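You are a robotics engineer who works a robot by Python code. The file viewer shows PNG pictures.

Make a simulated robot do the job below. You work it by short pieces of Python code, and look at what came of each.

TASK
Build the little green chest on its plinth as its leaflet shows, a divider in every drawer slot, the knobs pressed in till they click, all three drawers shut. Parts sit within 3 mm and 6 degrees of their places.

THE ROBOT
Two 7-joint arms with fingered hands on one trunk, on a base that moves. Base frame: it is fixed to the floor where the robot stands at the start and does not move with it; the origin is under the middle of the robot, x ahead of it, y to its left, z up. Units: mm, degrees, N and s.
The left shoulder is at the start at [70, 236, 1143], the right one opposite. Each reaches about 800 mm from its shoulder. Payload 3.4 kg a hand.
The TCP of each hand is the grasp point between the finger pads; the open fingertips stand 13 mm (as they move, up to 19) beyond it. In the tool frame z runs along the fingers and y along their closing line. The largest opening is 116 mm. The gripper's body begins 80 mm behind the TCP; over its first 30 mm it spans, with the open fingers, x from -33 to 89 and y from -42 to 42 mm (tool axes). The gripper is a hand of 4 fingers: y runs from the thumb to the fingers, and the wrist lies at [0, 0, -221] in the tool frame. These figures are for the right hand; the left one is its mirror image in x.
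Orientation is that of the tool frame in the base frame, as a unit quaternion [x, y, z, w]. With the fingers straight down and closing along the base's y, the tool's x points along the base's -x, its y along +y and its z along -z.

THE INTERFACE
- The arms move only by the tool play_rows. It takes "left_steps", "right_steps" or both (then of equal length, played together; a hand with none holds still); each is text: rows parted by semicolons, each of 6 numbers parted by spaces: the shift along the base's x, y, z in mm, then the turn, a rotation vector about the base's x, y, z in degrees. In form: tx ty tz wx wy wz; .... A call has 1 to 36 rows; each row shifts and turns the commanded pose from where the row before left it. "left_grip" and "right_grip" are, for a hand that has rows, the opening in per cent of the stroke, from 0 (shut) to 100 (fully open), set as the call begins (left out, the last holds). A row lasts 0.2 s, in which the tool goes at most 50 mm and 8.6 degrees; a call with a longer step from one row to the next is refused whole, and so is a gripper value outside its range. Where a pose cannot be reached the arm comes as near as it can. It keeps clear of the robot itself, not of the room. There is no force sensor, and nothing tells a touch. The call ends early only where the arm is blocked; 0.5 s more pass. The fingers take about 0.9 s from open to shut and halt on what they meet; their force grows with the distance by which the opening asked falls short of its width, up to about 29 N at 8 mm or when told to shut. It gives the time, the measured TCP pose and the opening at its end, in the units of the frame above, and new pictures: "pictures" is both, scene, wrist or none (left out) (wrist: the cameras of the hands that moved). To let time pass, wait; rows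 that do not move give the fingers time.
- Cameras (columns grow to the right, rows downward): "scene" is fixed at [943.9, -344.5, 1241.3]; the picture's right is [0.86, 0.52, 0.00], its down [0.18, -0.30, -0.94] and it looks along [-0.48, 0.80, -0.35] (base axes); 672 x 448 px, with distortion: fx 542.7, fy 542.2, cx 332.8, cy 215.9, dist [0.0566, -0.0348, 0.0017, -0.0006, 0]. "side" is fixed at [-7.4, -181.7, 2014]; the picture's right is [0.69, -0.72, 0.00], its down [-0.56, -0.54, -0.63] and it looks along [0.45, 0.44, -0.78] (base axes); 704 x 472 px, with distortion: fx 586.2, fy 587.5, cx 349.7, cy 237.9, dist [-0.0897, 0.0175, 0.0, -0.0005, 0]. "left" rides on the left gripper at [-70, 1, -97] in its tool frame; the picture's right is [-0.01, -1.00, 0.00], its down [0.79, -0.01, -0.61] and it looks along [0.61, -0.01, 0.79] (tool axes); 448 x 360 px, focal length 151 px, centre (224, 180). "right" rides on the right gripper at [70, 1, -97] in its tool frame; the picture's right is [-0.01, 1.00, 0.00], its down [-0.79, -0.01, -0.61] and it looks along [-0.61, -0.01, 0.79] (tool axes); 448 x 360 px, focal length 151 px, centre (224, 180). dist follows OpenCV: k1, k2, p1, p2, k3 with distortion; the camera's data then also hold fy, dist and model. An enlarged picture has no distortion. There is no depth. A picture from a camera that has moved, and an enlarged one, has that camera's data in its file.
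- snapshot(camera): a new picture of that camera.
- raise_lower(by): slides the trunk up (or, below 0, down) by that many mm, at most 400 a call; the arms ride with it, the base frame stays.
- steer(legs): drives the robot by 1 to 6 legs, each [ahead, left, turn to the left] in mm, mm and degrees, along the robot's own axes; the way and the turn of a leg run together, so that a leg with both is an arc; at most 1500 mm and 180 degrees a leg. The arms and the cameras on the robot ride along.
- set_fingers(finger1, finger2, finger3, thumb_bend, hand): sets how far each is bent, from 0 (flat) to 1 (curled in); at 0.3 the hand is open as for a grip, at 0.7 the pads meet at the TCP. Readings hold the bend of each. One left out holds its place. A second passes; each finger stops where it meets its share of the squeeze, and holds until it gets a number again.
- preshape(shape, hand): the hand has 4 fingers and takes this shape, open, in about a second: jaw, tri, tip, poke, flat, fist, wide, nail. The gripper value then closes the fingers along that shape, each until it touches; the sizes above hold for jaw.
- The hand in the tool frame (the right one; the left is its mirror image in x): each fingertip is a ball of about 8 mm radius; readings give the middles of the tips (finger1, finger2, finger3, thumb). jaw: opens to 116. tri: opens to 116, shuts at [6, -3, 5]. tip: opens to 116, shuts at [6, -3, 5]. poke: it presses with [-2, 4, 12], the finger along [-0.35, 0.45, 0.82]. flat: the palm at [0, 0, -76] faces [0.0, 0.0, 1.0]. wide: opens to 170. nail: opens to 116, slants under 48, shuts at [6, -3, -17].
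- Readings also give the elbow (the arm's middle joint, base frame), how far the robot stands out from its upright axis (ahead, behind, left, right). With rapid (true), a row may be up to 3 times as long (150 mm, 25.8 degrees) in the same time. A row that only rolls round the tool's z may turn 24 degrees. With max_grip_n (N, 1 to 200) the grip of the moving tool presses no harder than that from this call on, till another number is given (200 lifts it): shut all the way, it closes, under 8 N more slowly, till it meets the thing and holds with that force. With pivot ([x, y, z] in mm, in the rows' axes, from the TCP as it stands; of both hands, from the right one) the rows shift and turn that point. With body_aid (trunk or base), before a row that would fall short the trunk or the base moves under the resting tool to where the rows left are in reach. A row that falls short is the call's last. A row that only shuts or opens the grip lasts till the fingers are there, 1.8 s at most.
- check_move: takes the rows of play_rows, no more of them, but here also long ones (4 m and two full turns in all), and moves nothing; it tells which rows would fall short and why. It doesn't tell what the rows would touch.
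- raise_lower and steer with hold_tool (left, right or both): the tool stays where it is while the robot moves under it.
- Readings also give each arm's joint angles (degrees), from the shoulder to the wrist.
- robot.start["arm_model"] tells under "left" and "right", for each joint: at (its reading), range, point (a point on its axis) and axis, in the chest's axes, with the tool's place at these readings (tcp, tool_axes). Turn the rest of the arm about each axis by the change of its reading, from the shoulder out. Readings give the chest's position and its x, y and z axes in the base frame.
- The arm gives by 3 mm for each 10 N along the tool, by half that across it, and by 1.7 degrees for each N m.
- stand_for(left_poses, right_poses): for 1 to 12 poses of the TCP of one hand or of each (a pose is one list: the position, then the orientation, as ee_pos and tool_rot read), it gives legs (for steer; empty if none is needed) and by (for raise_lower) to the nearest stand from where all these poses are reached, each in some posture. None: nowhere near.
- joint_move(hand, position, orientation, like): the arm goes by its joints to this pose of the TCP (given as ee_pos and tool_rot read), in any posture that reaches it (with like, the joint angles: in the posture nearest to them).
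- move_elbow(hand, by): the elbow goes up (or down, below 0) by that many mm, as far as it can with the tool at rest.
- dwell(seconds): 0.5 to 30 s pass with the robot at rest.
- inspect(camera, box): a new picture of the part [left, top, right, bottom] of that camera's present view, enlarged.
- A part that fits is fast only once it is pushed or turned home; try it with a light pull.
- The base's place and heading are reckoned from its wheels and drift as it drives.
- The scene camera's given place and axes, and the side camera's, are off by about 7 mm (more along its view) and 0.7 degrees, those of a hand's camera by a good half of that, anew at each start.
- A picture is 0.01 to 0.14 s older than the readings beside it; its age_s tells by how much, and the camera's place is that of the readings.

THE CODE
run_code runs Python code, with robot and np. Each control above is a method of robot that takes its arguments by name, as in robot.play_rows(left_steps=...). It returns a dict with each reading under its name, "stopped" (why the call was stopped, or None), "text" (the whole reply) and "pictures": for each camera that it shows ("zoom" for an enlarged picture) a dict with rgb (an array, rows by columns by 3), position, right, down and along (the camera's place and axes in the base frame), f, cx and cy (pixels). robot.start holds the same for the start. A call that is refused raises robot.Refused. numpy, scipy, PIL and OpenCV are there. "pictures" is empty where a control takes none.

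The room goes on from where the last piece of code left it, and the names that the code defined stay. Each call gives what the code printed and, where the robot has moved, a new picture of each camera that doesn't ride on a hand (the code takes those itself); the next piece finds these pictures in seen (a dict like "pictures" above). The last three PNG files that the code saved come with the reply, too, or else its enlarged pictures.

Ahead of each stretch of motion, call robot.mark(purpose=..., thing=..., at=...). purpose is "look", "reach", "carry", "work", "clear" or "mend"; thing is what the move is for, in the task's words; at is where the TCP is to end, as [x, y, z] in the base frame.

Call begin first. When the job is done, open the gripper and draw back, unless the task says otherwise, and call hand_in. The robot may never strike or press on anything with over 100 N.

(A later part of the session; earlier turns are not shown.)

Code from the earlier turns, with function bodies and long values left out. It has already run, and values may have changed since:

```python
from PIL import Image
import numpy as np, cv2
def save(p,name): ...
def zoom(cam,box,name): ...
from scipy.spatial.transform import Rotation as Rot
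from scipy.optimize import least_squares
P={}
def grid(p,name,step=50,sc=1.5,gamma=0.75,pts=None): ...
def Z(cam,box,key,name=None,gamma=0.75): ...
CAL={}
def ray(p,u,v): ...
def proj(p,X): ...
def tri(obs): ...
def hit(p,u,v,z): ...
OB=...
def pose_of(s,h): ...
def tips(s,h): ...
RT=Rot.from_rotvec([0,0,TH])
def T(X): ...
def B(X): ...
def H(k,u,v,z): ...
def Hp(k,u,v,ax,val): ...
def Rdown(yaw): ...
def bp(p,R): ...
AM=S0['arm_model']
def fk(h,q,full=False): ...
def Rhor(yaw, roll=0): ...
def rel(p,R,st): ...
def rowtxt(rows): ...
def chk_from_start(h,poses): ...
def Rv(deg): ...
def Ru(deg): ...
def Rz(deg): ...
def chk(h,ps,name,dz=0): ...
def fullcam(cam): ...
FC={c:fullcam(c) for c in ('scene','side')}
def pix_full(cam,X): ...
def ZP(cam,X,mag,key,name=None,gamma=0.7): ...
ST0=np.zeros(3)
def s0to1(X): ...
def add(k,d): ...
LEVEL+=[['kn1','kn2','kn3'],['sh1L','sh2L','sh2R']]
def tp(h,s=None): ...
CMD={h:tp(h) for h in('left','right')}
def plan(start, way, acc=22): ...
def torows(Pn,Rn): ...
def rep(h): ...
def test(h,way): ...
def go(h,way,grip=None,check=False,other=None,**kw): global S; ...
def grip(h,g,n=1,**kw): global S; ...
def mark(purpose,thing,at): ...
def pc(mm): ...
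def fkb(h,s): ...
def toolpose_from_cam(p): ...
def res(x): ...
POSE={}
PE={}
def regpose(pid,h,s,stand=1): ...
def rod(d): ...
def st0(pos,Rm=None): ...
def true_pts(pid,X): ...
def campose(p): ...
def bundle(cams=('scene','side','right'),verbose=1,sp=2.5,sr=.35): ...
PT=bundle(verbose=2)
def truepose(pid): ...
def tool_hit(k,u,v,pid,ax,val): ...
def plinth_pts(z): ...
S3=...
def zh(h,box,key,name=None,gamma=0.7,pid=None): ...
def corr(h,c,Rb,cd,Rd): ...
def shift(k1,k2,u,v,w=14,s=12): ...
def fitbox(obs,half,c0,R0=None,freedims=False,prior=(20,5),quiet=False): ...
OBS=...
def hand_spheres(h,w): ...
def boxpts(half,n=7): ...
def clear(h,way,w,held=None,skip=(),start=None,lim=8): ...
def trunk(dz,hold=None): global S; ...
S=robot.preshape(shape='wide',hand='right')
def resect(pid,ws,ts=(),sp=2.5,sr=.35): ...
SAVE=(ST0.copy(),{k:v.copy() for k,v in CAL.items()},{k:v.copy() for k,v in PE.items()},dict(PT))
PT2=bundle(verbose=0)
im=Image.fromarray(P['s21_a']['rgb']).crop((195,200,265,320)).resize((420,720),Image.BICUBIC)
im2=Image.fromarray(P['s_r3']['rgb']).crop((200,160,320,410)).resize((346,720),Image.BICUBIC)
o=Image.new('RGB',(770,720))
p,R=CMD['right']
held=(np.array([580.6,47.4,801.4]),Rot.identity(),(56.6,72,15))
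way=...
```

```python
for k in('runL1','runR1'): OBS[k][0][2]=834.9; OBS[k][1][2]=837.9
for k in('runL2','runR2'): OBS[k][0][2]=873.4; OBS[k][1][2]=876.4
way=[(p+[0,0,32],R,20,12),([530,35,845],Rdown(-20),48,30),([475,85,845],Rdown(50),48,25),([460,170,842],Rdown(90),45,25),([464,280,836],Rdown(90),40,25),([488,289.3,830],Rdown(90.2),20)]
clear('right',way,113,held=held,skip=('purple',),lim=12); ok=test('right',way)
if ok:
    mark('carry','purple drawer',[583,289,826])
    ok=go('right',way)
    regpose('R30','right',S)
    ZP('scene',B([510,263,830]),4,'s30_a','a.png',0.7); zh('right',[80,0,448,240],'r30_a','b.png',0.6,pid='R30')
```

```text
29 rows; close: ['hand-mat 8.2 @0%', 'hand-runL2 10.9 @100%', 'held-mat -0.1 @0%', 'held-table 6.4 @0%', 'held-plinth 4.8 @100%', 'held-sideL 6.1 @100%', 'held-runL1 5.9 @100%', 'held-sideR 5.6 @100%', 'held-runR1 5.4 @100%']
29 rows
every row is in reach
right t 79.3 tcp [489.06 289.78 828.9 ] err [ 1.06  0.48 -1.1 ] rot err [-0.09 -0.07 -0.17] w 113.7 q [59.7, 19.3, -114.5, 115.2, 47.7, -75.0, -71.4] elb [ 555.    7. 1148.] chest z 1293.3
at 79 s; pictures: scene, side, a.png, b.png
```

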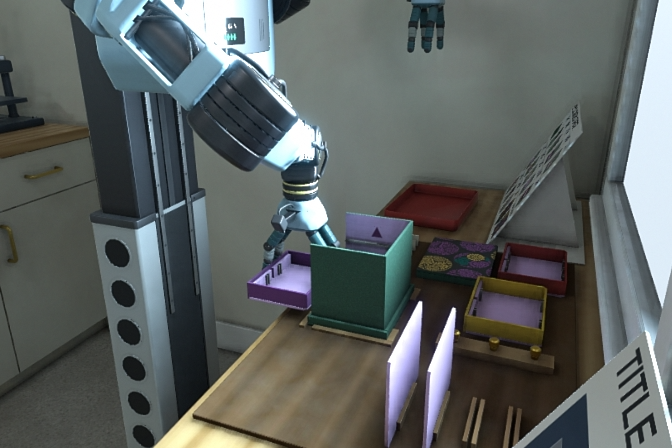

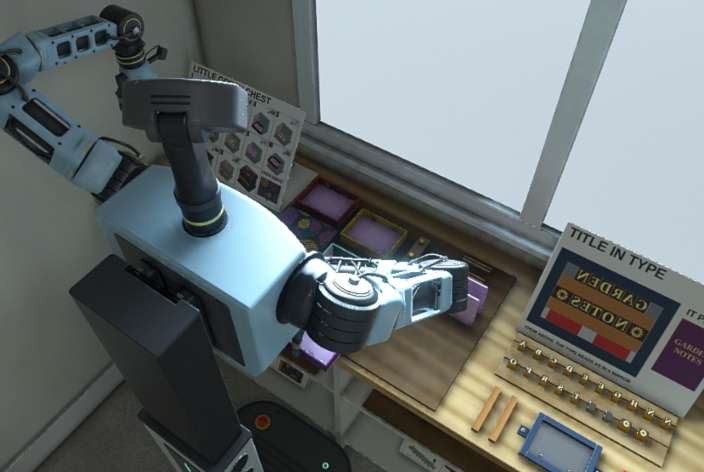

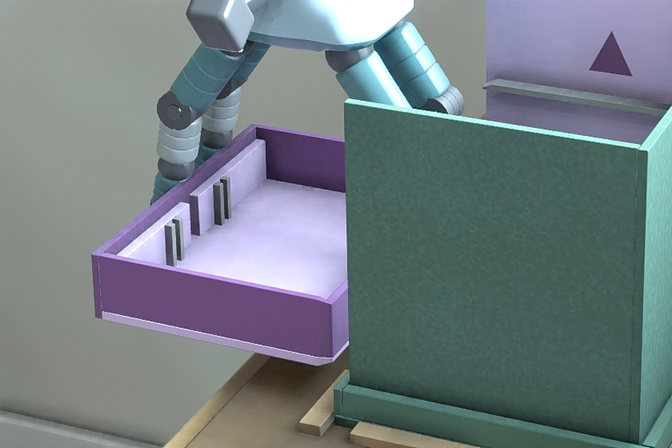

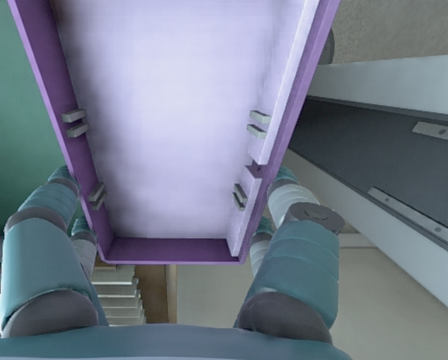

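```python
def snap(h,key,name=None,gamma=0.7,pid=None,sc=2):
    p=robot.snapshot(camera=h)['pictures'][h]; p['cam']=h; p['pid']=pid; P[key]=p
    if name: Image.fromarray((255*(p['rgb']/255.)**gamma).astype(np.uint8)).resize((448*sc,360*sc),Image.LANCZOS).save(name)
    return p
zh('right',[70,0,220,260],'r30_b','a.png',0.5,pid='R30'); ZP('scene',B([545,192,815]),10,'s30_b','b.png',0.7); ZP('side',B([450,200,820]),8,'d30_a','c.png',0.6)
cd,Rd,hd=fitbox([('s30_a',92,253,(-1,-1,1)),('s30_a',95,317,(-1,-1,-1)),('s30_a',251,125,(-1,1,1)),('s30_a',318,365,(None,-1,-1)),('s30_a',320,301,(None,-1,1)),('s30_a',345,137,(None,1,1))],(56.55,71.9,15),np.array([489.5,263.6,821.]),prior=(3,2))
```

```text
centre [489.07 263.08 820.27] rot [ 0.06  0.21 -0.5 ] dims [113.1 143.8  30. ] res [[-1, 0], [1, 0], [0, -2], [0, 0], [1, 0], [-2, 0]]
at 79 s; pictures: a.png, b.png, c.png
```

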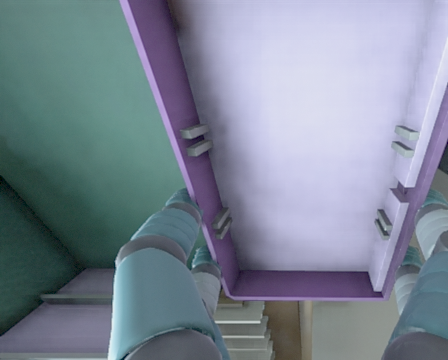

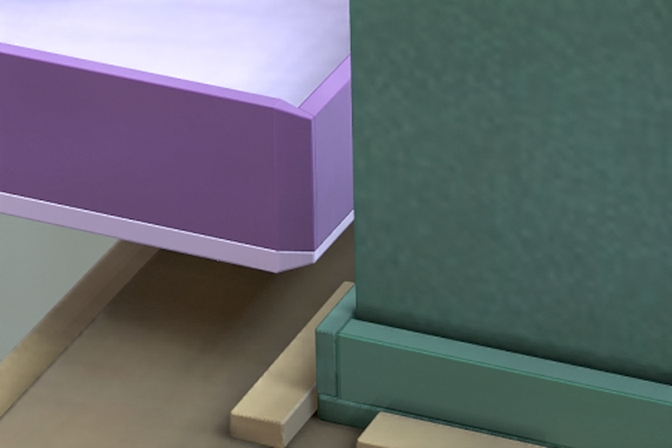

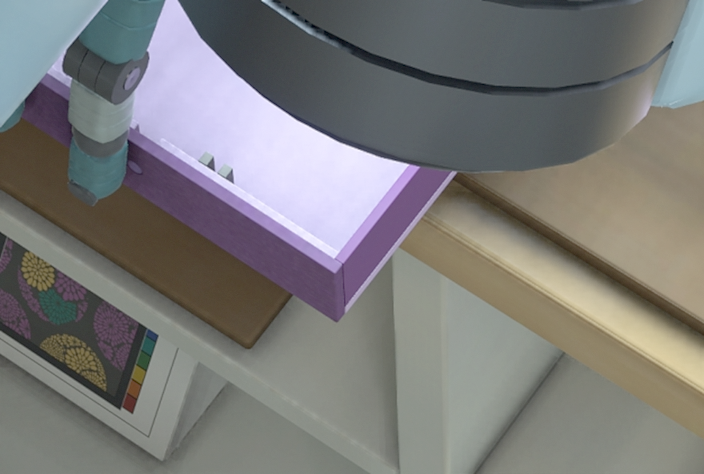

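```python
cd,Rd,hd=fitbox([('s30_a',92,253,(-1,-1,1)),('s30_a',95,317,(-1,-1,-1)),('s30_a',251,125,(-1,1,1)),('s30_b',275,273,(None,-1,-1)),('s30_b',0,216,(None,-1,-1)),('s30_b',272,109,(None,-1,1)),('s30_a',345,137,(None,1,1)),
('d30_a',333,272,(-1,-1,1)),('d30_a',335,322,(-1,-1,-1)),('d30_a',135,148,(-1,None,1)),('d30_a',420,169,(None,-1,1)),('d30_a',457,174,(None,-1,-1))],(56.55,71.9,15),np.array([489.5,263.6,821.]),prior=(3,2))
print([cd+Rd.apply(np.array([1,s,-1])*hd) for s in(-1,1)])
print('walls',Hp('s30_a',345,102,2,924.5),Hp('s30_a',642,150,2,924.5))
```

```text
centre [488.82 263.6  819.51] rot [-0.08  0.38 -0.5 ] dims [113.1 143.8  30. ] res [[0, 0], [1, 0], [0, -1], [-1, 0], [3, 0], [0, 0], [-3, 0], [0, 3], [1, 3], [-1, 0], [1, 0], [1, 0]]
[array([544.64, 191.19, 804.23]), array([545.9 , 334.98, 804.03])]
walls [551.82 186.84 924.5 ] [669.38 186.29 924.5 ]
at 79 s; pictures: none, as the robot has not moved
```

```python
p,R=corr('right',cd,Rd,[491,263.6,819.5],Rz(0.25)); print(p)
ok=go('right',[(p,R,4,1),(p+[24,0.1,0],R,6)])
regpose('R31','right',S)
ZP('scene',B([510,263,830]),4,'s31_a','a.png',0.7); zh('right',[70,0,220,260],'r31_b','b.png',0.5,pid='R31')
print(shift('s30_a','s31_a',349,104,10,8),shift('s30_a','s31_a',340,395,12,8))
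```

```text
[489.77 289.27 830.02]
right t 81.1 tcp [515.06 290.18 830.9 ] err [1.3  0.81 0.88] rot err [ 0.13 -0.04  0.14] w 113.7 q [61.5, 19.8, -113.1, 112.5, 50.5, -73.5, -76.2] elb [ 562.    5. 1155.] chest z 1293.3 
(array([ 0.86, -0.6 ]), np.float32(0.90010536)) (array([0.05, 0.09]), np.float32(0.80189246))
at 81 s; pictures: scene, side, a.png, b.png
```

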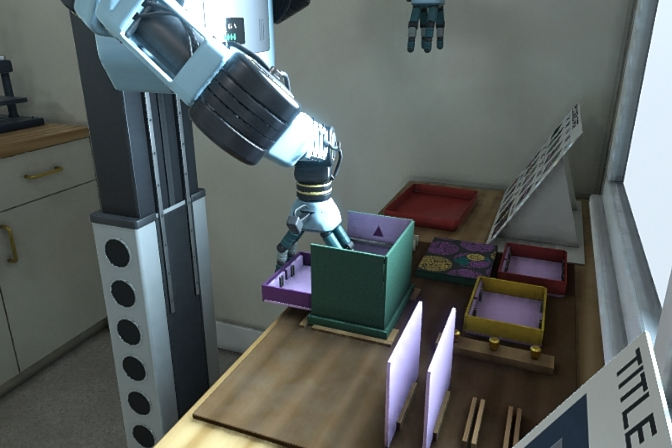

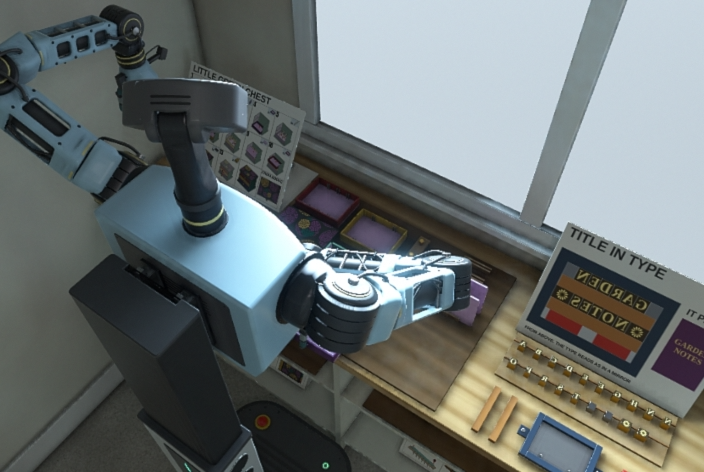

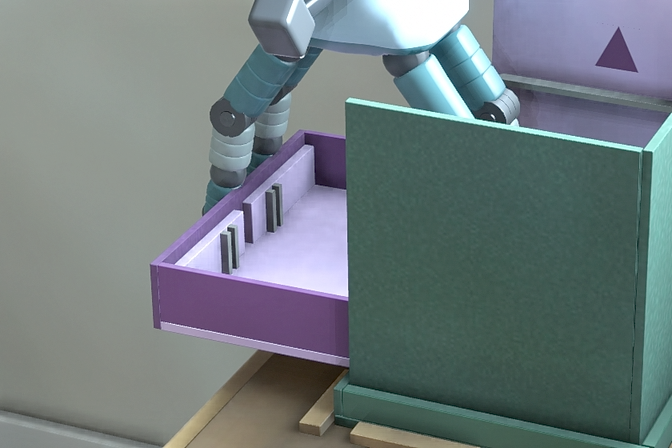

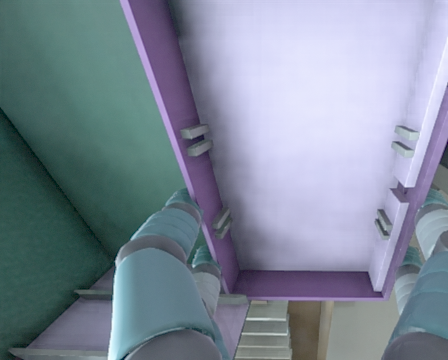

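```python
ZP('scene',B([610,339,910]),6,'s31_c','a.png',0.6); ZP('side',B([620,300,900]),9,'d31_a','b.png',0.6); zh('right',[105,150,190,260],'r31_c','c.png',0.5,pid='R31')
cd,Rd,hd=fitbox([('s31_a',150,263,(-1,-1,1)),('s31_a',154,327,(-1,-1,-1)),('s31_a',302,129,(-1,1,1)),('s31_a',349,367,(None,-1,-1)),('s31_a',347,301,(None,-1,1)),('s31_a',345,134,(None,1,1))],(56.55,71.9,15),np.array([515.5,263.9,820.]),prior=(1,2))
print(shift('s30_a','s31_a',611,55,25,12),shift('s30_a','s31_a',645,150,12,8))
```

```text
centre [515.73 264.58 821.19] rot [ 0.32 -0.16 -0.11] dims [113.1 143.8  30. ] res [[0, 0], [0, 0], [0, -1], [0, 0], [0, 0], [-1, 0]]
(array([ 6.33, -4.15]), np.float32(0.96155643)) (array([4.92, 1.16]), np.float32(0.76208305))
at 81 s; pictures: a.png, b.png, c.png
```

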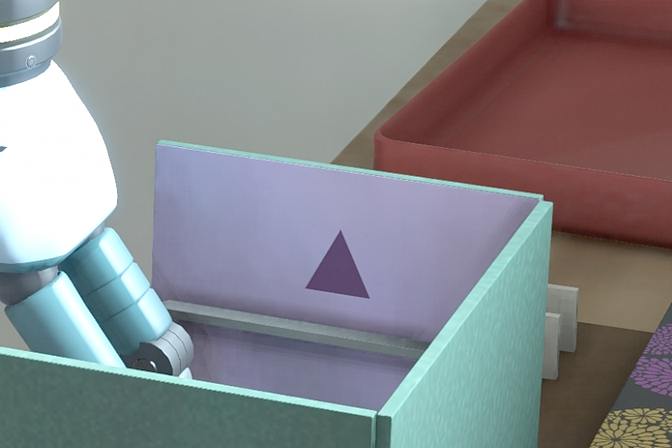

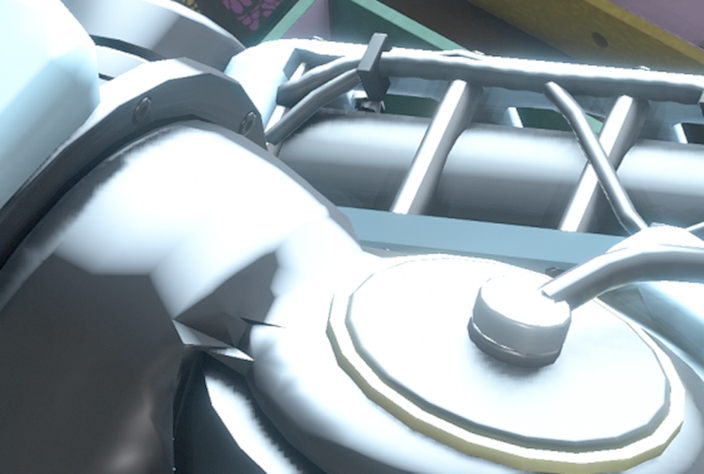

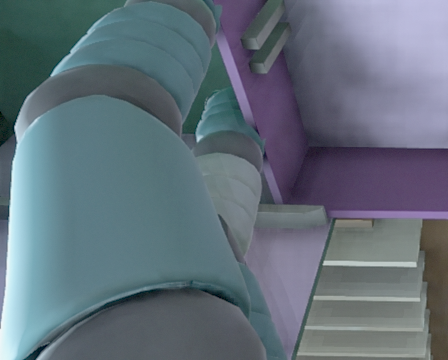

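```python
p,R=CMD['right']
R2=Rot.from_rotvec(np.radians([-0.3,0.1,0.3]))*R
ok=go('right',[(p+[1,-1,-2.6],R2,3,1),(p+[36,-0.9,-2.8],R2,8)])
regpose('R32','right',S)
ZP('scene',B([550,263,860]),3.6,'s32_a','a.png',0.7); zh('right',[70,0,378,260],'r32_b','b.png',0.5,pid='R32')
```

```text
right t 82.8 tcp [551.56 290.28 829.  ] err [1.79 1.81 1.78] rot err [-0.22 -0.09  0.16] w 113.9 q [63.1, 19.8, -111.3, 107.3, 54.4, -71.8, -82.5] elb [ 569.    4. 1162.] chest z 1293.3
at 83 s; pictures: scene, side, a.png, b.png
```

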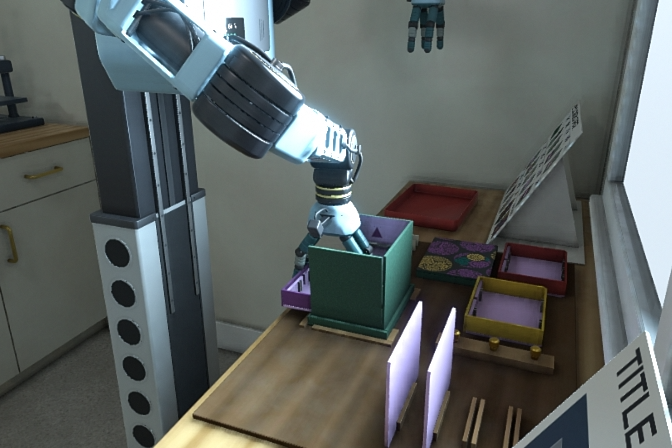

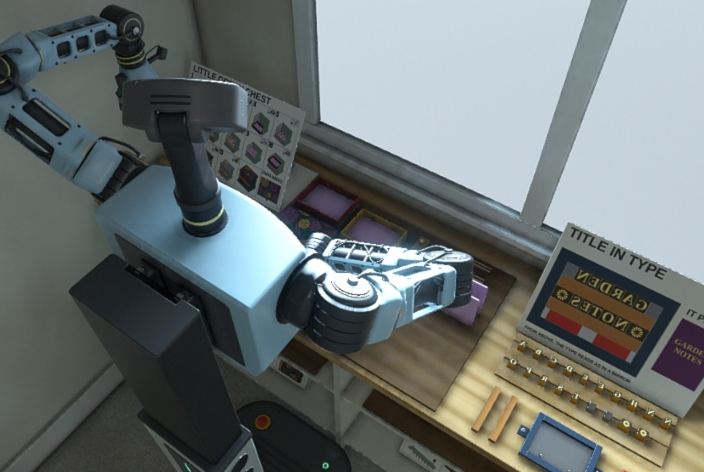

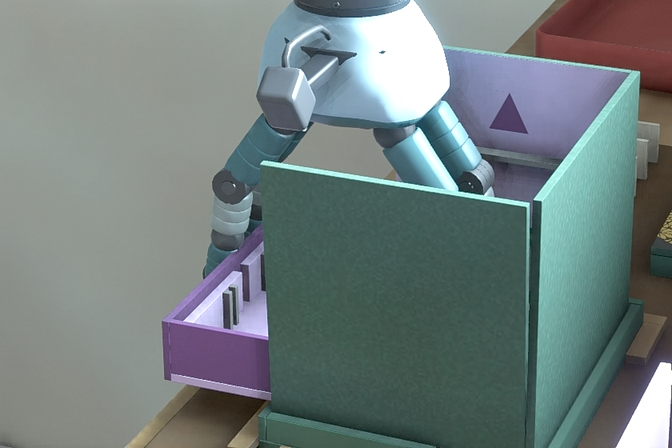

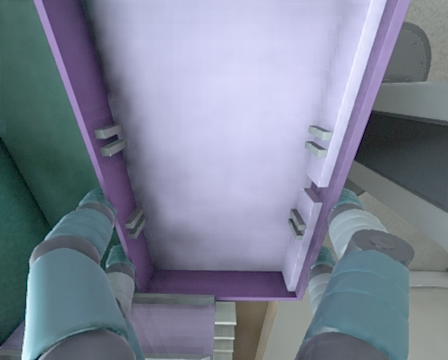

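```python
print('R wall top front',Hp('s32_a',261,164,2,924.5),'rear',Hp('s32_a',526,206,2,924.5),'back',Hp('s32_a',532,203,2,924.5),Hp('s32_a',640,72,2,924.5),'L rear',Hp('s32_a',629,72,2,924.5))
print(proj('s32_a',B([551.8,185.8,924.5])),proj('s32_a',B([667.3,186,924.5])))
ZP('scene',B([525,192,818]),10,'s32_b','a.png',0.7)
cd,Rd,hd=fitbox([('s32_a',162,320,(-1,-1,1)),('s32_a',165,379,(-1,-1,-1)),('s32_a',270,400,(None,-1,-1)),('s32_a',268,340,(None,-1,1)),('s32_a',262,226,(-1,None,1))],(56.55,71.9,15),np.array([551.5,264.2,819.]),prior=(1,1))
```

```text
R wall top front [551.99 179.05 924.5 ] rear [667.06 179.66 924.5 ] back [668.42 183.24 924.5 ] [671.52 341.41 924.5 ] L rear [666.75 339.55 924.5 ]
[267.33 157.95] [531.39 199.88]
centre [551.55 264.2  818.94] rot [-0.17 -0.33 -0.07] dims [113.1 143.8  30. ] res [[0, 0], [0, 0], [0, 0], [0, 0], [0, 0]]
at 83 s; pictures: a.png
```

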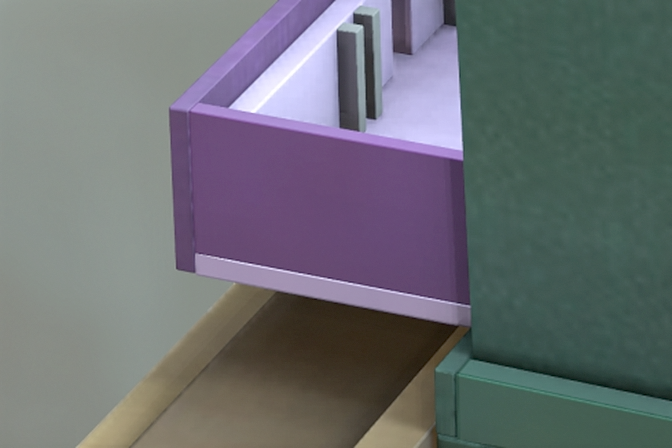

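```python
p,R=CMD['right']
ok=go('right',[(p+[33,-0.4,-0.3],R,10)])
mark('clear','purple drawer',p+[33,0,32])
grip('right',72.5)
regpose('R33','right',S)
ZP('scene',B([550,263,860]),3.6,'s33_a','a.png',0.7); zh('right',[70,0,378,260],'r33_b','b.png',0.5,pid='R33')
```

```text
right t 84.0 tcp [583.39 289.73 827.6 ] err [0.62 1.66 0.68] rot err [-0.13 -0.02  0.32] w 113.9 q [64.2, 19.6, -109.4, 101.9, 58.1, -70.2, -88.7] elb [ 570.    6. 1167.] chest z 1293.3 
right t 85.5 tcp [583.92 289.85 827.  ] err [1.15 1.78 0.08] rot err [-0.3  -0.17  0.32] w 123.1 q [64.2, 19.4, -109.5, 101.9, 57.9, -70.3, -88.4] elb [ 571.    9. 1168.] chest z 1293.3 
tips [[18.7, 69.0, 2.8], [-18.6, 69.2, 2.4], [-18.8, -69.4, 3.3], [19.7, -68.3, 3.4]] bend [0.27, 0.27, 0.27, 0.31]
at 86 s; pictures: scene, side, a.png, b.png
```

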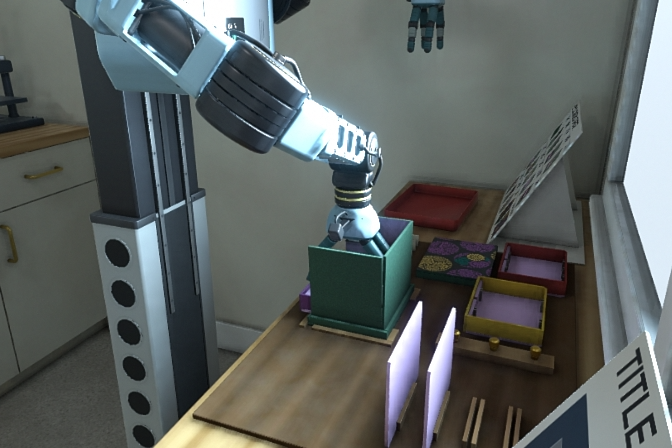

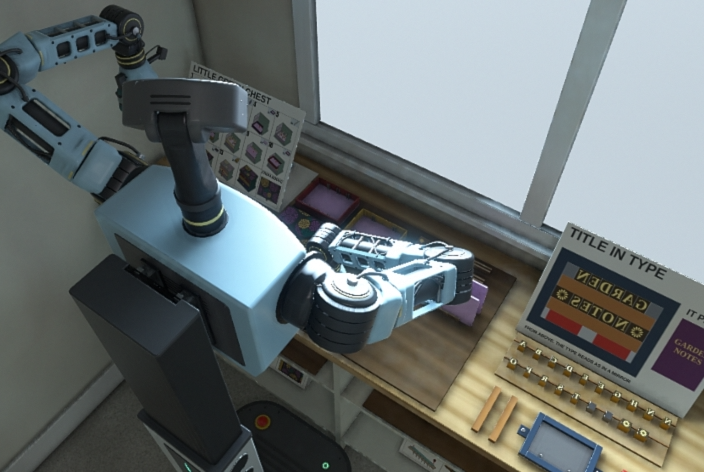

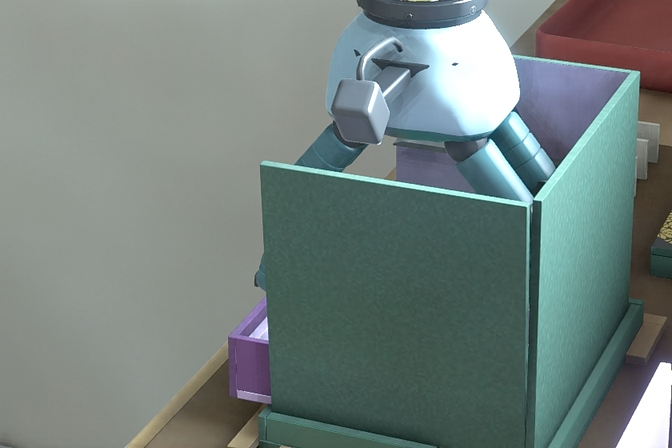

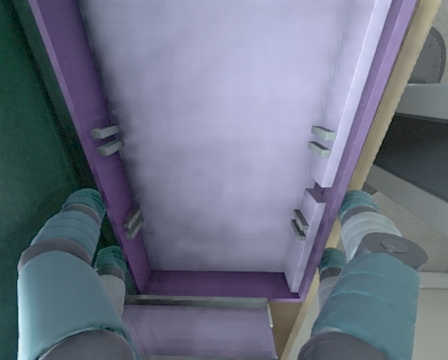

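```python
print(Hp('s33_a',228,335,1,192),Hp('s33_a',231,396,1,192))
OBS['purple']=([527,192,803.7],[640.2,335.8,833.7])
p,R=CMD['right']; Rq=Rdown(90.25)
way=[(p+[0,0,33],R,15,8),([445,268,862],Rq,45,12),([438,263,826],Rq,25,8),([468,263,825],Rq,10)]
clear('right',way[:-1],123,lim=8)
mark('work','purple drawer',[474,263,825])
ok=go('right',way,check=True)
regpose('R34','right',S)
ZP('scene',B([545,230,822]),8,'s34_a','a.png',0.7); zh('right',[0,0,224,260],'r34_b','b.png',0.5,pid='R34')
```

```text
[527.72 192.   832.97] [528.25 192.   802.31]
8 rows; close: ['hand-back 5.8 @0%', 'hand-sideL 3.3 @0%', 'hand-purple 2.3 @0%', 'hand-sideR 7.4 @0%']
right t 88.2 tcp [467.87 263.76 825.9 ] err [-0.13  0.76  0.9 ] rot err [-0.32  0.03  0.27] w 123.3 q [60.2, 23.3, -118.3, 120.4, 44.2, -74.3, -69.1] elb [ 554.  -10. 1152.] chest z 1293.2
at 88 s; pictures: scene, side, a.png, b.png
```

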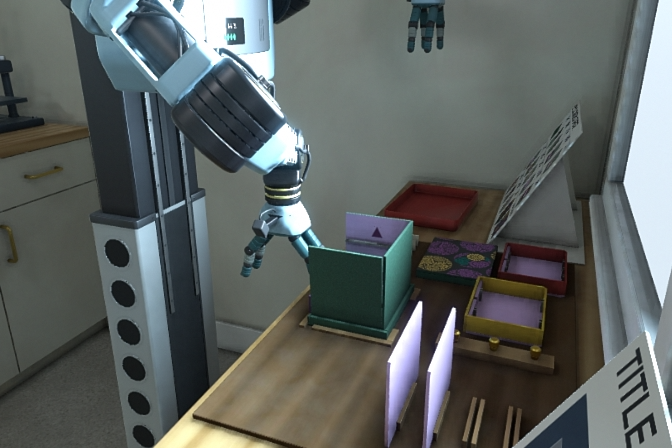

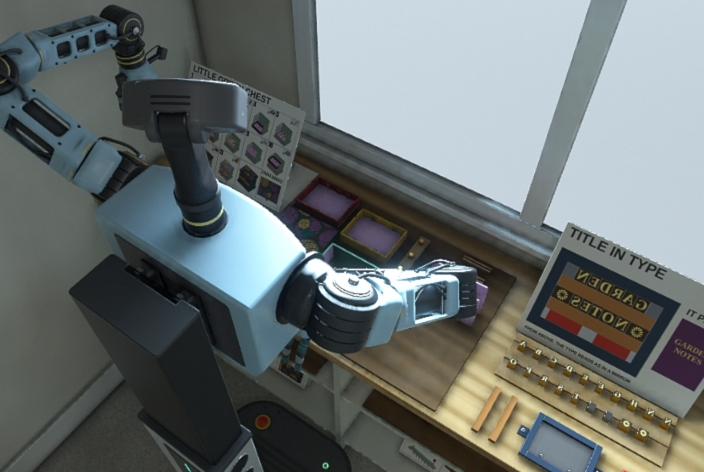

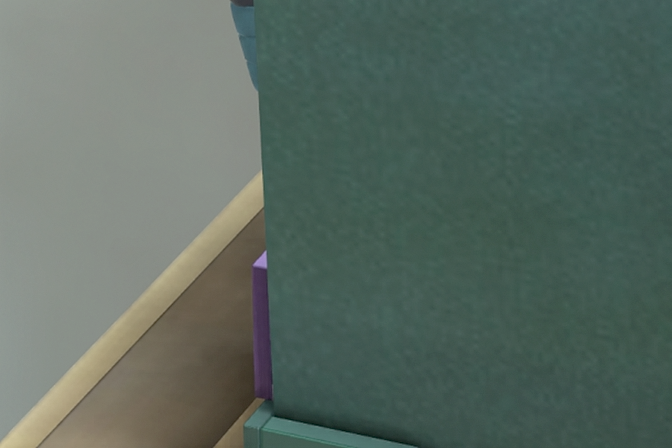

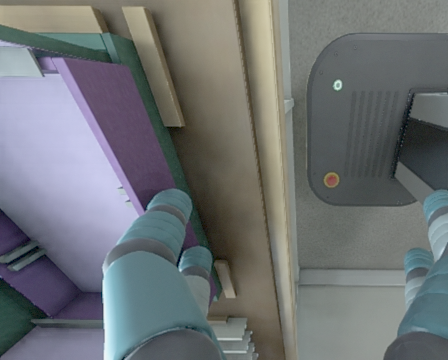

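```python
f=Hp('s34_a',253,265,2,833.7); print(f,Hp('s34_a',253,265,1,192),Hp('s34_a',255,397,1,192))
p,R=CMD['right']
d=553.0-Hp('s34_a',253,265,1,192)[0]; print(d)
go('right',[(p+[d,0,0],R,4)])
regpose('R35','right',S)
zh('right',[0,0,112,90],'r35_a','a.png',0.5,pid='R35'); zh('right',[0,170,150,270],'r35_b','b.png',0.5,pid='R35'); ZP('scene',B([610,263,880]),3.6,'s35_a','c.png',0.7)
```

```text
[545.7  189.11 833.7 ] [544.33 192.   831.95] [544.05 192.   801.97]
8.669173979947459
right t 89.1 tcp [478.23 264.49 826.5 ] err [1.56 1.49 1.5 ] rot err [-0.25 -0.06  0.27] w 123.3 q [60.8, 23.5, -117.8, 119.4, 45.2, -73.6, -70.4] elb [ 555.  -14. 1152.] chest z 1293.2
at 89 s; pictures: scene, side, a.png, b.png, c.png
```

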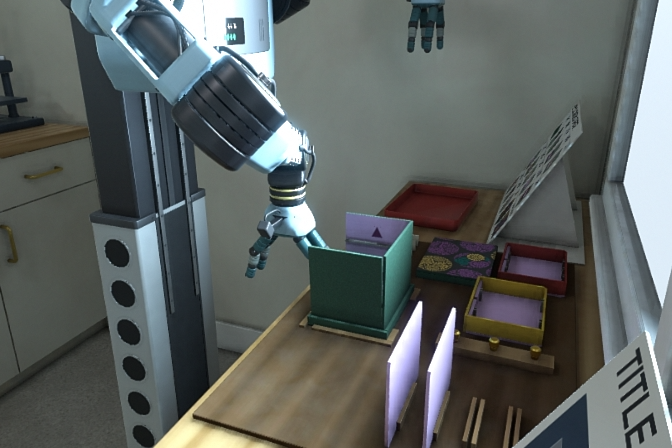

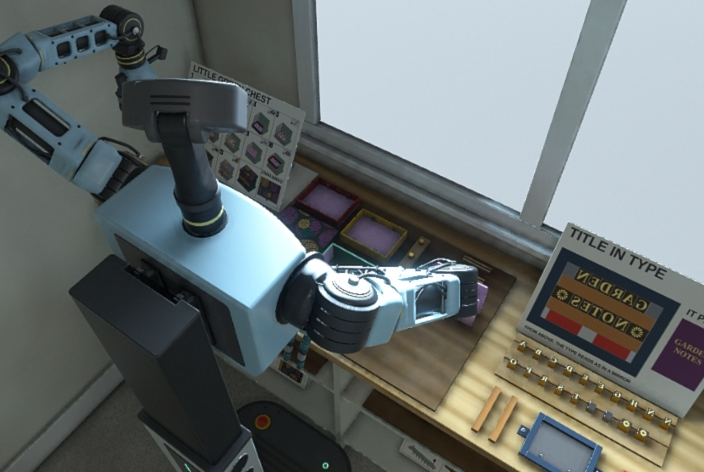

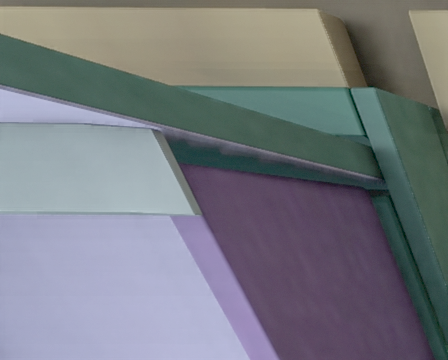

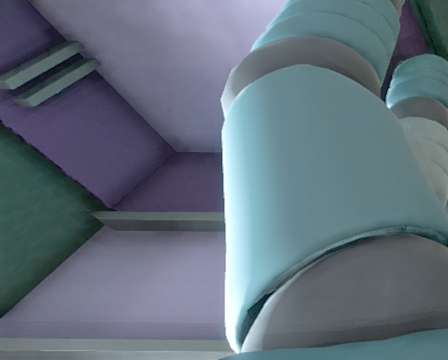

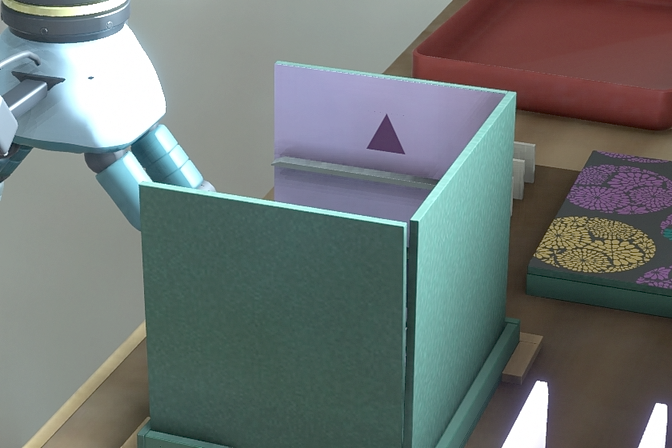

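```python
OBS['purple']=([553.7,192,803.7],[666.8,335.8,833.7])
def chest(s=None):
    s=s or S; return T(np.array(s['chest position'])),RT.inv().as_matrix()@np.array(s['chest axes']).T
def ik(h,p,R,q0,dz=0,wq=0.02,elbz=None):
    c,A=chest(); c=c+[0,0,dz]; pt=A.T@(np.array(p)-c); Rt=A.T@R.as_matrix(); rg=np.array(AM[h]['range'])
    def res(q):
        a,b,pts=fk(h,q,True); r=[a-pt,np.degrees(Rot.from_matrix(b@Rt.T).as_rotvec())*3,(q-q0)*wq]
        if elbz is not None: r.append([(pts[3][2]-elbz)*0.02])
        return np.concatenate(r)
    s=least_squares(res,np.clip(q0,rg[:,0]+1,rg[:,1]-1),bounds=(rg[:,0],rg[:,1])); pts=fk(h,s.x,True)[2]
    return s.x.round(0),round(float(np.linalg.norm(res(s.x)[:6])),1),(c+A@pts[3]).round(0)
for q0 in (np.array([60,50,-110,110,60,-60,-10.]),np.array([60,50,-110,110,-120,60,160.]),np.array(S['left_joint angles'])):
    for pp,yaw in (([583,555,810],180),([583,400,810],180),([610,285,950],180),([610,242,832],180)):
        print(pp,ik('left',pp,Rdown(yaw),q0))
    print()
print('divider',[Hp('s_dv',u,v,2,811.1) for u,v in((70,251),(73,245),(404,301),(406,296))],[Hp('d_dv',u,v,2,811.1) for u,v in((379,394),(385,398))])
regpose('R3','right',S3); PE['R3']=PE['R2'].copy()
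for n,u,v,x in [('dj3',232,240,-19),('dj2',455,285,-19),('kn3',135,118,-29),('kn2',607,210,-29),('kn3 out',83,112,-29),('kn2 out',664,218,-29)]: print(n,tool_hit('s3_a',u,v,'R3',0,x))
```

```text
[583, 555, 810] (array([  63.,   60., -112.,  113.,   55.,  -56.,  -24.]), 0.0, array([ 464.,  769., 1213.]))
[583, 400, 810] (array([  61.,   33., -109.,  106.,   54.,  -67.,   -5.]), 0.0, array([ 538.,  670., 1166.]))
[610, 285, 950] (array([ 74.,  14., -97., 104.,  72., -83.,   1.]), 0.0, array([ 589.,  586., 1217.]))
[610, 242, 832] (array([  61.,    2., -103.,   81.,   63.,  -73.,   -4.]), 0.0, array([ 566.,  526., 1155.]))

[583, 555, 810] (array([  62.,   61., -111.,  113., -125.,   57.,  156.]), 0.0, array([ 462.,  770., 1211.]))
[583, 400, 810] (array([  55.,   34., -102.,  106., -129.,   71.,  172.]), 0.0, array([ 522.,  675., 1148.]))
[610, 285, 950] (array([  51.,   13.,  -76.,  104., -126.,  101.,  172.]), 0.0, array([ 545.,  580., 1128.]))
[610, 242, 832] (array([  53.,    3.,  -94.,   81., -126.,   79.,  172.]), 0.0, array([ 546.,  531., 1126.]))

[583, 555, 810] (array([-66., 147.,   7., 122.,  58., -17.,   5.]), 49.7, array([ 551.,  691., 1362.]))
[583, 400, 810] (array([ 14.,  27., -57., 106.,  27., -91., -33.]), 0.0, array([ 407.,  648., 1051.]))
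[610, 285, 950] (array([-66., 147.,  48., 127., -87.,  35., 172.]), 101.3, array([ 556.,  676., 1374.]))
[610, 242, 832] (array([  7., -18., -40.,  81.,  -9., -97., -49.]), 0.0, array([ 382.,  444., 1043.]))

divider [array([534.69, 394.03, 811.1 ]), array([534.02, 398.24, 811.1 ]), array([633.62, 397.11, 811.1 ]), array([633.25, 400.46, 811.1 ])] [array([533.74, 400.07, 811.1 ]), array([533.6 , 396.75, 811.1 ])]
dj3 [-19.   -19.2  -11.72]
dj2 [-19.    16.34 -11.89]
kn3 [-29.   -37.74 -37.82]
kn2 [-29.    34.92 -37.86]
kn3 out [-29.   -46.08 -37.02]
kn2 out [-29.    43.15 -38.43]
at 89 s; pictures: none, as the robot has not moved
```

```python
qL=np.array(S['left_joint angles']); q1,e,el=ik('left',[583,562,930],Rdown(180),np.array([70,55,-110,115,65,-65,-20.])); print(q1,e,el)
c,A=chest()
for t in np.linspace(0,1,9):
    a,b,pts=fk('left',qL+(q1-qL)*t,True); print((c+A@a).round(0),(c+A@pts[5]).round(0),(c+A@pts[3]).round(0))
p,R=CMD['right']; Rsh=Ru(25)*Rdown(-90)
way=[(p+[-14,0,2],R,12,6),(p+[-18,-60,15],R,40,30),([480,90,890],Rdown(20),48,40),([560,40,930],Rsh,48)]
clear('right',way,123,lim=12)
mark('clear','purple drawer',[560,40,930])
ok=go('right',way,check=True)
```

```text
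[  77.   74. -107.  131.   67.  -71.  -28.] 0.0 [ 426.  799. 1262.]
[ 571.  782. 1186.] [ 571.  782. 1408.] [ 271.  758. 1456.]
[ 631.  710. 1164.] [ 567.  793. 1359.] [ 269.  780. 1422.]
[ 690.  662. 1174.] [ 569.  788. 1310.] [ 274.  797. 1386.]
[ 741.  646. 1183.] [ 576.  768. 1265.] [ 287.  809. 1353.]
[ 775.  646. 1161.] [ 584.  736. 1228.] [ 306.  816. 1323.]
[ 784.  639. 1104.] [ 592.  696. 1199.] [ 331.  819. 1298.]
[ 755.  615. 1028.] [ 595.  651. 1177.] [ 360.  817. 1279.]
[684. 583. 962.] [ 593.  606. 1162.] [ 392.  810. 1267.]
[583. 566. 930.] [ 584.  565. 1152.] [ 424.  800. 1263.]
26 rows; close: ['hand-plinth 8.0 @0%', 'hand-purple -0.9 @0%', 'hand-sideR 8.7 @17%', 'hand-runR1 10.1 @17%', 'hand-runR2 11.0 @17%']
right t 94.8 tcp [560.09  41.03 931.4 ] err [0.09 1.03 1.4 ] rot err [ 0.15 -0.03  0.16] w 123.3 q [63.1, 93.9, -98.3, 128.0, 94.1, -48.1, 24.6] elb [ 341. -202. 1282.] chest z 1292.5
at 95 s; pictures: scene, side
```

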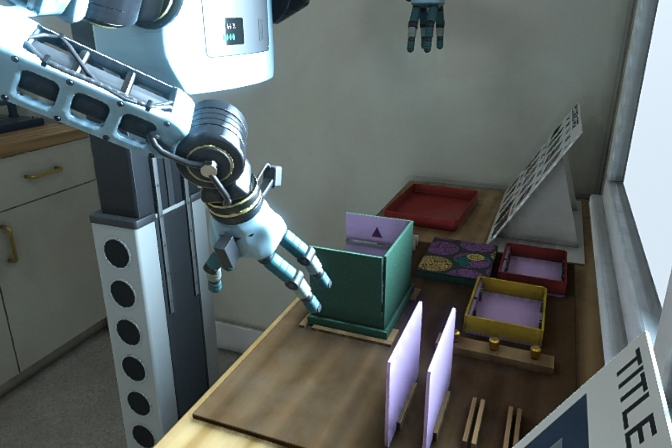

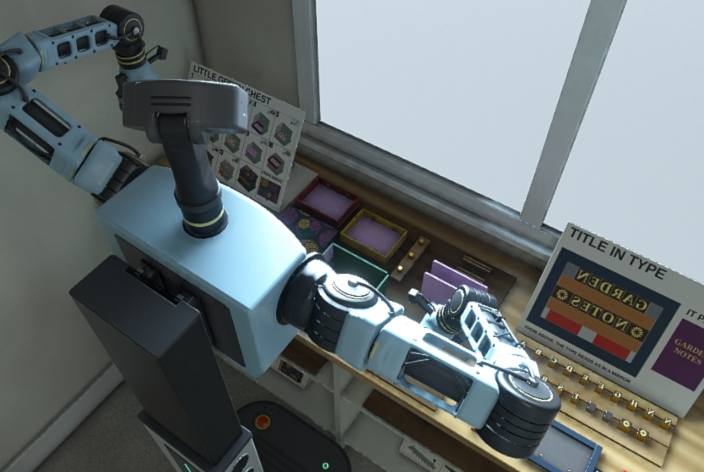

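```python
def und(cam,u,v):
    p=FC[cam]; K=np.array([[p['f'],0,p['cx']],[0,p['fy'],p['cy']],[0,0,1]]); x=cv2.undistortPoints(np.array([[[u,v]]],float),K,np.array(p['dist']))[0,0]
    return (p,p['cx']+p['f']*x[0],p['cy']+p['f']*x[1])
lt=T(tri([und('scene',577,102),und('side',307,112)])[0]); lb=T(tri([und('scene',490,240),und('side',281,213)])[0]); print(lt,lb)
if lt[0]>850:
    mark('reach','divider',[583,556,811])
    b=bp([583,560,930],Rdown(180))
    S=robot.joint_move(hand='left',position=b[:3],orientation=b[3:],like=[float(x) for x in q1])
    CMD['left']=(np.array([583,560,930.]),Rdown(180)); rep('left')
    go('left',[([583.3,556,845],Rdown(180.2),30)],grip=pc(8.5),max_grip_n=200); print(S['left_fingertips'])
    regpose('L36','left',S)
    zh('left',[150,40,298,240],'l36_a','a.png',0.6,pid='L36'); ZP('scene',B([583,555,850]),5,'s36_a','b.png',0.6)
```

```text
[ 890.07  568.82 1090.44] [768.23 590.18 800.21]
left t 97.8 tcp [583.72 560.94 929.  ] err [ 0.72  0.94 -1.  ] rot err [ 0.01  0.11 -0.01] w 116.0 q [74.1, 73.5, -104.0, 131.8, 66.3, -71.9, -27.7] elb [ 427.  799. 1259.] chest z 1291.6 
left t 99.9 tcp [583.78 556.98 844.6 ] err [ 0.48  0.98 -0.4 ] rot err [ 0.01  0.11 -0.21] w 9.0 q [64.3, 65.0, -107.8, 120.1, 56.8, -62.0, -25.0] elb [ 452.  782. 1222.] chest z 1291.6 
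[[-19.8, 11.6, 3.9], [19.0, 10.6, 4.3], [19.5, -11.9, 3.9], [-19.2, -10.1, 4.3]]
at 100 s; pictures: scene, side, a.png, b.png
```

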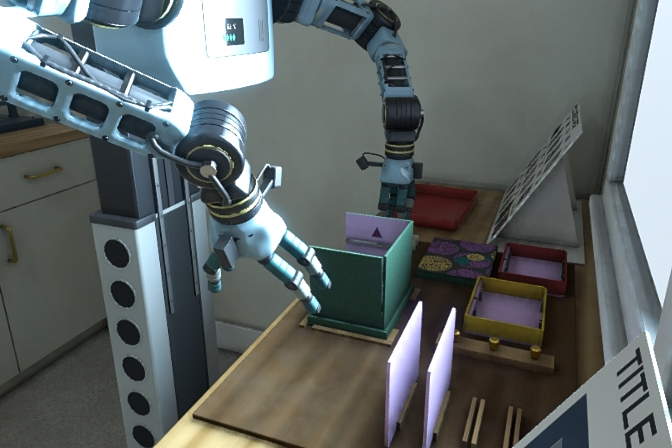

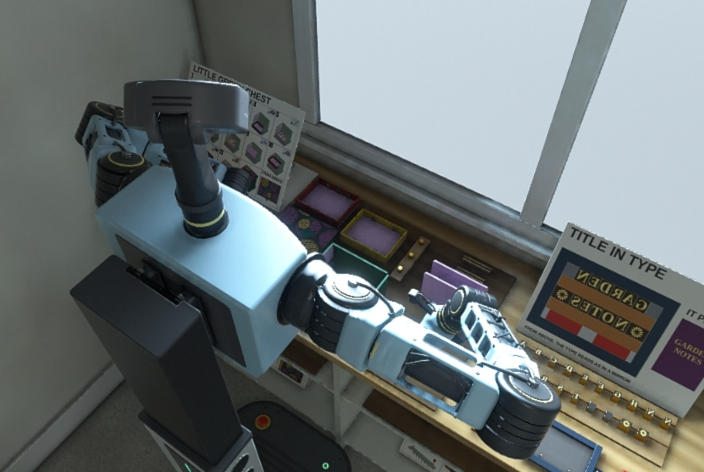

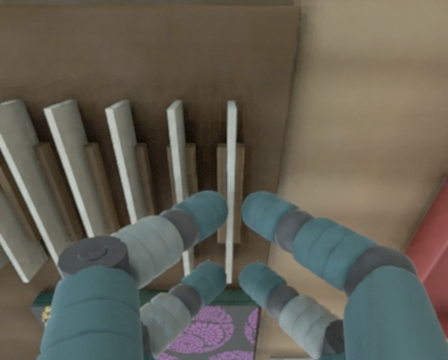

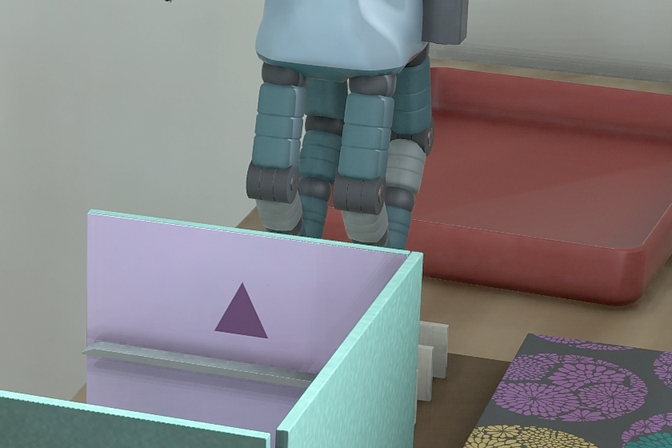

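```python
OBS['leaflet']=([765,585,780],[950,1050,900]); OBS['leaflet2']=([805,568,900],[950,1050,1095])
zh('left',[190,135,270,215],'l36_b','a.png',0.6,pid='L36'); zh('left',[60,60,250,230],'l36_c','b.png',0.6,pid='L36'); zh('left',[205,80,255,125],'l36_d','c.png',0.6,pid='L36')
print([proj('l36_b',X) for X in POSE['L36']['tips']],P['l36_b']['f'])
```

```text
[array([140.5 ,  77.85]), array([153.23, 252.99]), array([265.79, 257.07]), array([271.7 ,  81.29])] 680.9
at 100 s; pictures: a.png, b.png, c.png
```

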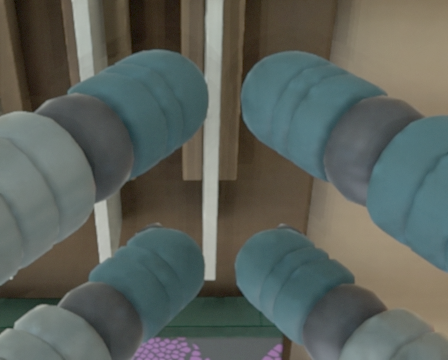

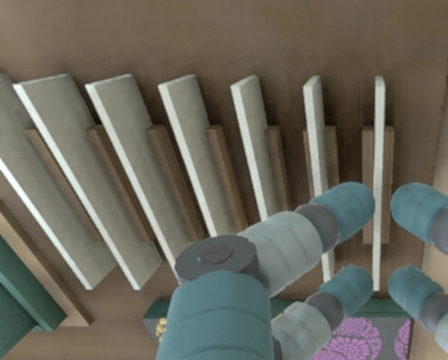

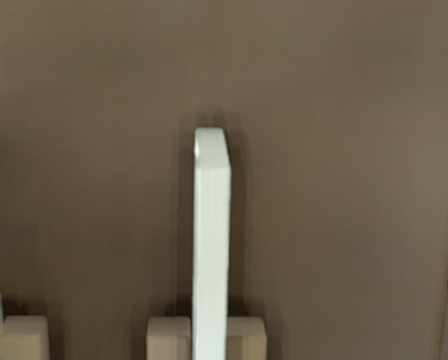

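```python
def DV(i,end,z=811.1): return B([533.7-0.08*i+end*100,398.4+26.05*i+0.35*end,z])
ws=[('l36_c',u,v,DV(i,0)) for i,u,v in((6,380,84),(5,310,85),(4,237,86),(3,165,86),(2,92,86),(1,19,86))]+[('l36_c',138,289,DV(1,1)),('l36_c',87,289,DV(0,1)),('l36_b',210,280,DV(6,1)),('l36_d',213,167,DV(6,0)),('l36_d',209,128,DV(6,0,786.5))]
ts=[('l36_b',161,96,0),('l36_b',164,268,1),('l36_b',275,268,2),('l36_b',288,98,3)]
o=POSE['L36']; nom=np.array([[-19,11.3,4.2],[19,11.3,4.2],[19,-11.3,4.2],[-19,-11.3,4.2]]); o['tips']=o['p']+o['R'].apply(nom)
def res(x):
    CAL['left']=x[:6]; PE['L36']=x[6:]; r=[x[:6]/[2.8,2.8,4,.35,.35,.35],x[6:]/[2,2,2,.3,.3,.3]]
    for k,u,v,X in ws: r.append((proj(k,X)-[u,v])/1.0)
    for k,u,v,i in ts: r.append((proj(k,true_pts('L36',o['tips'][i]))-[u,v])/2.5)
    return np.concatenate(r)
s=least_squares(res,np.zeros(12),loss='soft_l1'); r=res(s.x); print(s.x,r[12:].reshape(-1,2).round(1).tolist()); print(truepose('L36')[0],np.degrees((truepose('L36')[1]*Rdown(180).inv()).as_rotvec()))
print('thick',Hp('l36_d',195,170,2,811.1),Hp('l36_d',231,170,2,811.1))
```

```text
[-2.18 -1.44  0.05  0.55 -0.16  0.09  1.42 -0.97 -1.37 -0.02  0.18 -0.09] [[0.2, 2.5], [-1.9, 1.2], [-0.9, -0.1], [-1.1, -0.3], [-0.3, -0.6], [0.5, -0.9], [0.0, 0.5], [3.3, 0.3], [-0.0, -1.0], [1.0, -0.2], [-0.5, 0.4], [-1.4, 0.3], [-0.5, -0.3], [0.4, -0.1], [2.3, -0.1]]
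[585.21 556.01 843.23] [-0.01  0.29 -0.1 ]
thick [533.51 552.88 811.1 ] [533.49 556.34 811.1 ]
at 100 s; pictures: none, as the robot has not moved
```

```python
p,R=CMD['left']
ok=go('left',[(p+[-1.9,-0.7,-18],R,15,4),(p+[-1.9,-0.7,-33.3],R,8)])
regpose('L37','left',S); zh('left',[190,135,270,215],'l37_b','a.png',0.6,pid='L37')
```

```text
left t 101.2 tcp [581.97 557.07 813.2 ] err [0.57 1.77 1.5 ] rot err [ 0.02  0.23 -0.21] w 9.0 q [60.6, 61.7, -108.7, 114.8, 54.0, -58.2, -24.3] elb [ 454.  777. 1213.] chest z 1291.6
at 101 s; pictures: scene, side, a.png
```

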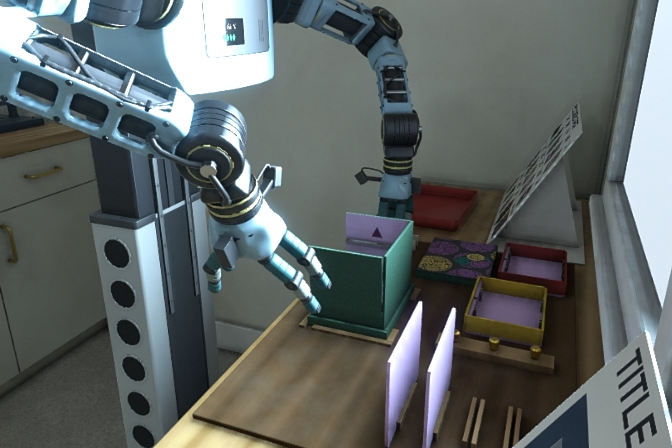

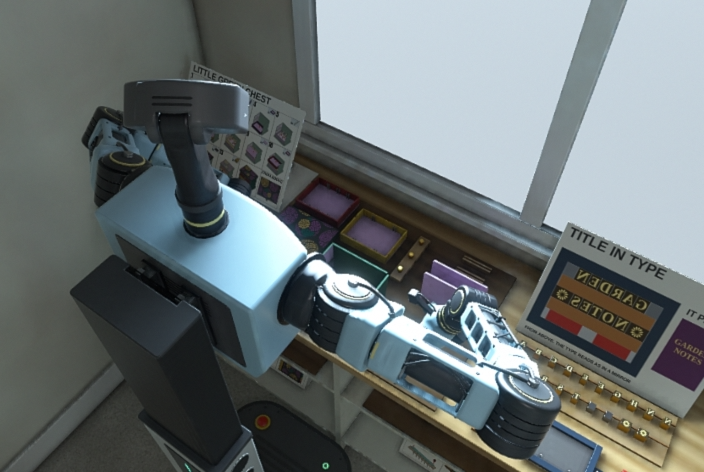

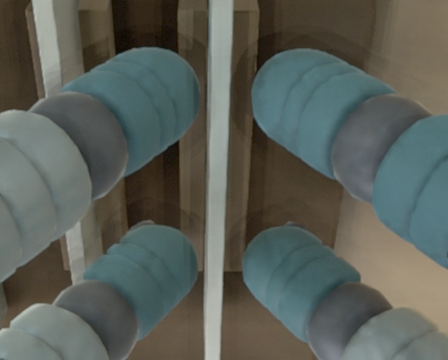

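```python
p,R=CMD['left']
go('left',[(p+[0,-0.8,-1.8],R,3)],grip=0,max_grip_n=5); print(S['left_fingertips'],S['left_bend'])
regpose('L38','left',S); zh('left',[170,70,290,240],'l38_b','a.png',0.6,pid='L38')
```

```text
left t 101.9 tcp [582.65 555.04 811.3 ] err [1.25 0.54 1.4 ] rot err [ 0.01  0.11 -0.21] w 0.1 q [60.4, 61.4, -108.7, 114.6, 53.8, -58.1, -24.1] elb [ 456.  773. 1207.] chest z 1291.7 
[[-18.7, 10.0, 5.2], [19.2, 9.7, 5.5], [18.5, -7.9, 4.8], [-18.8, -8.9, 4.8]] [0.69, 0.69, 0.7, 0.7]
at 102 s; pictures: scene, side, a.png
```

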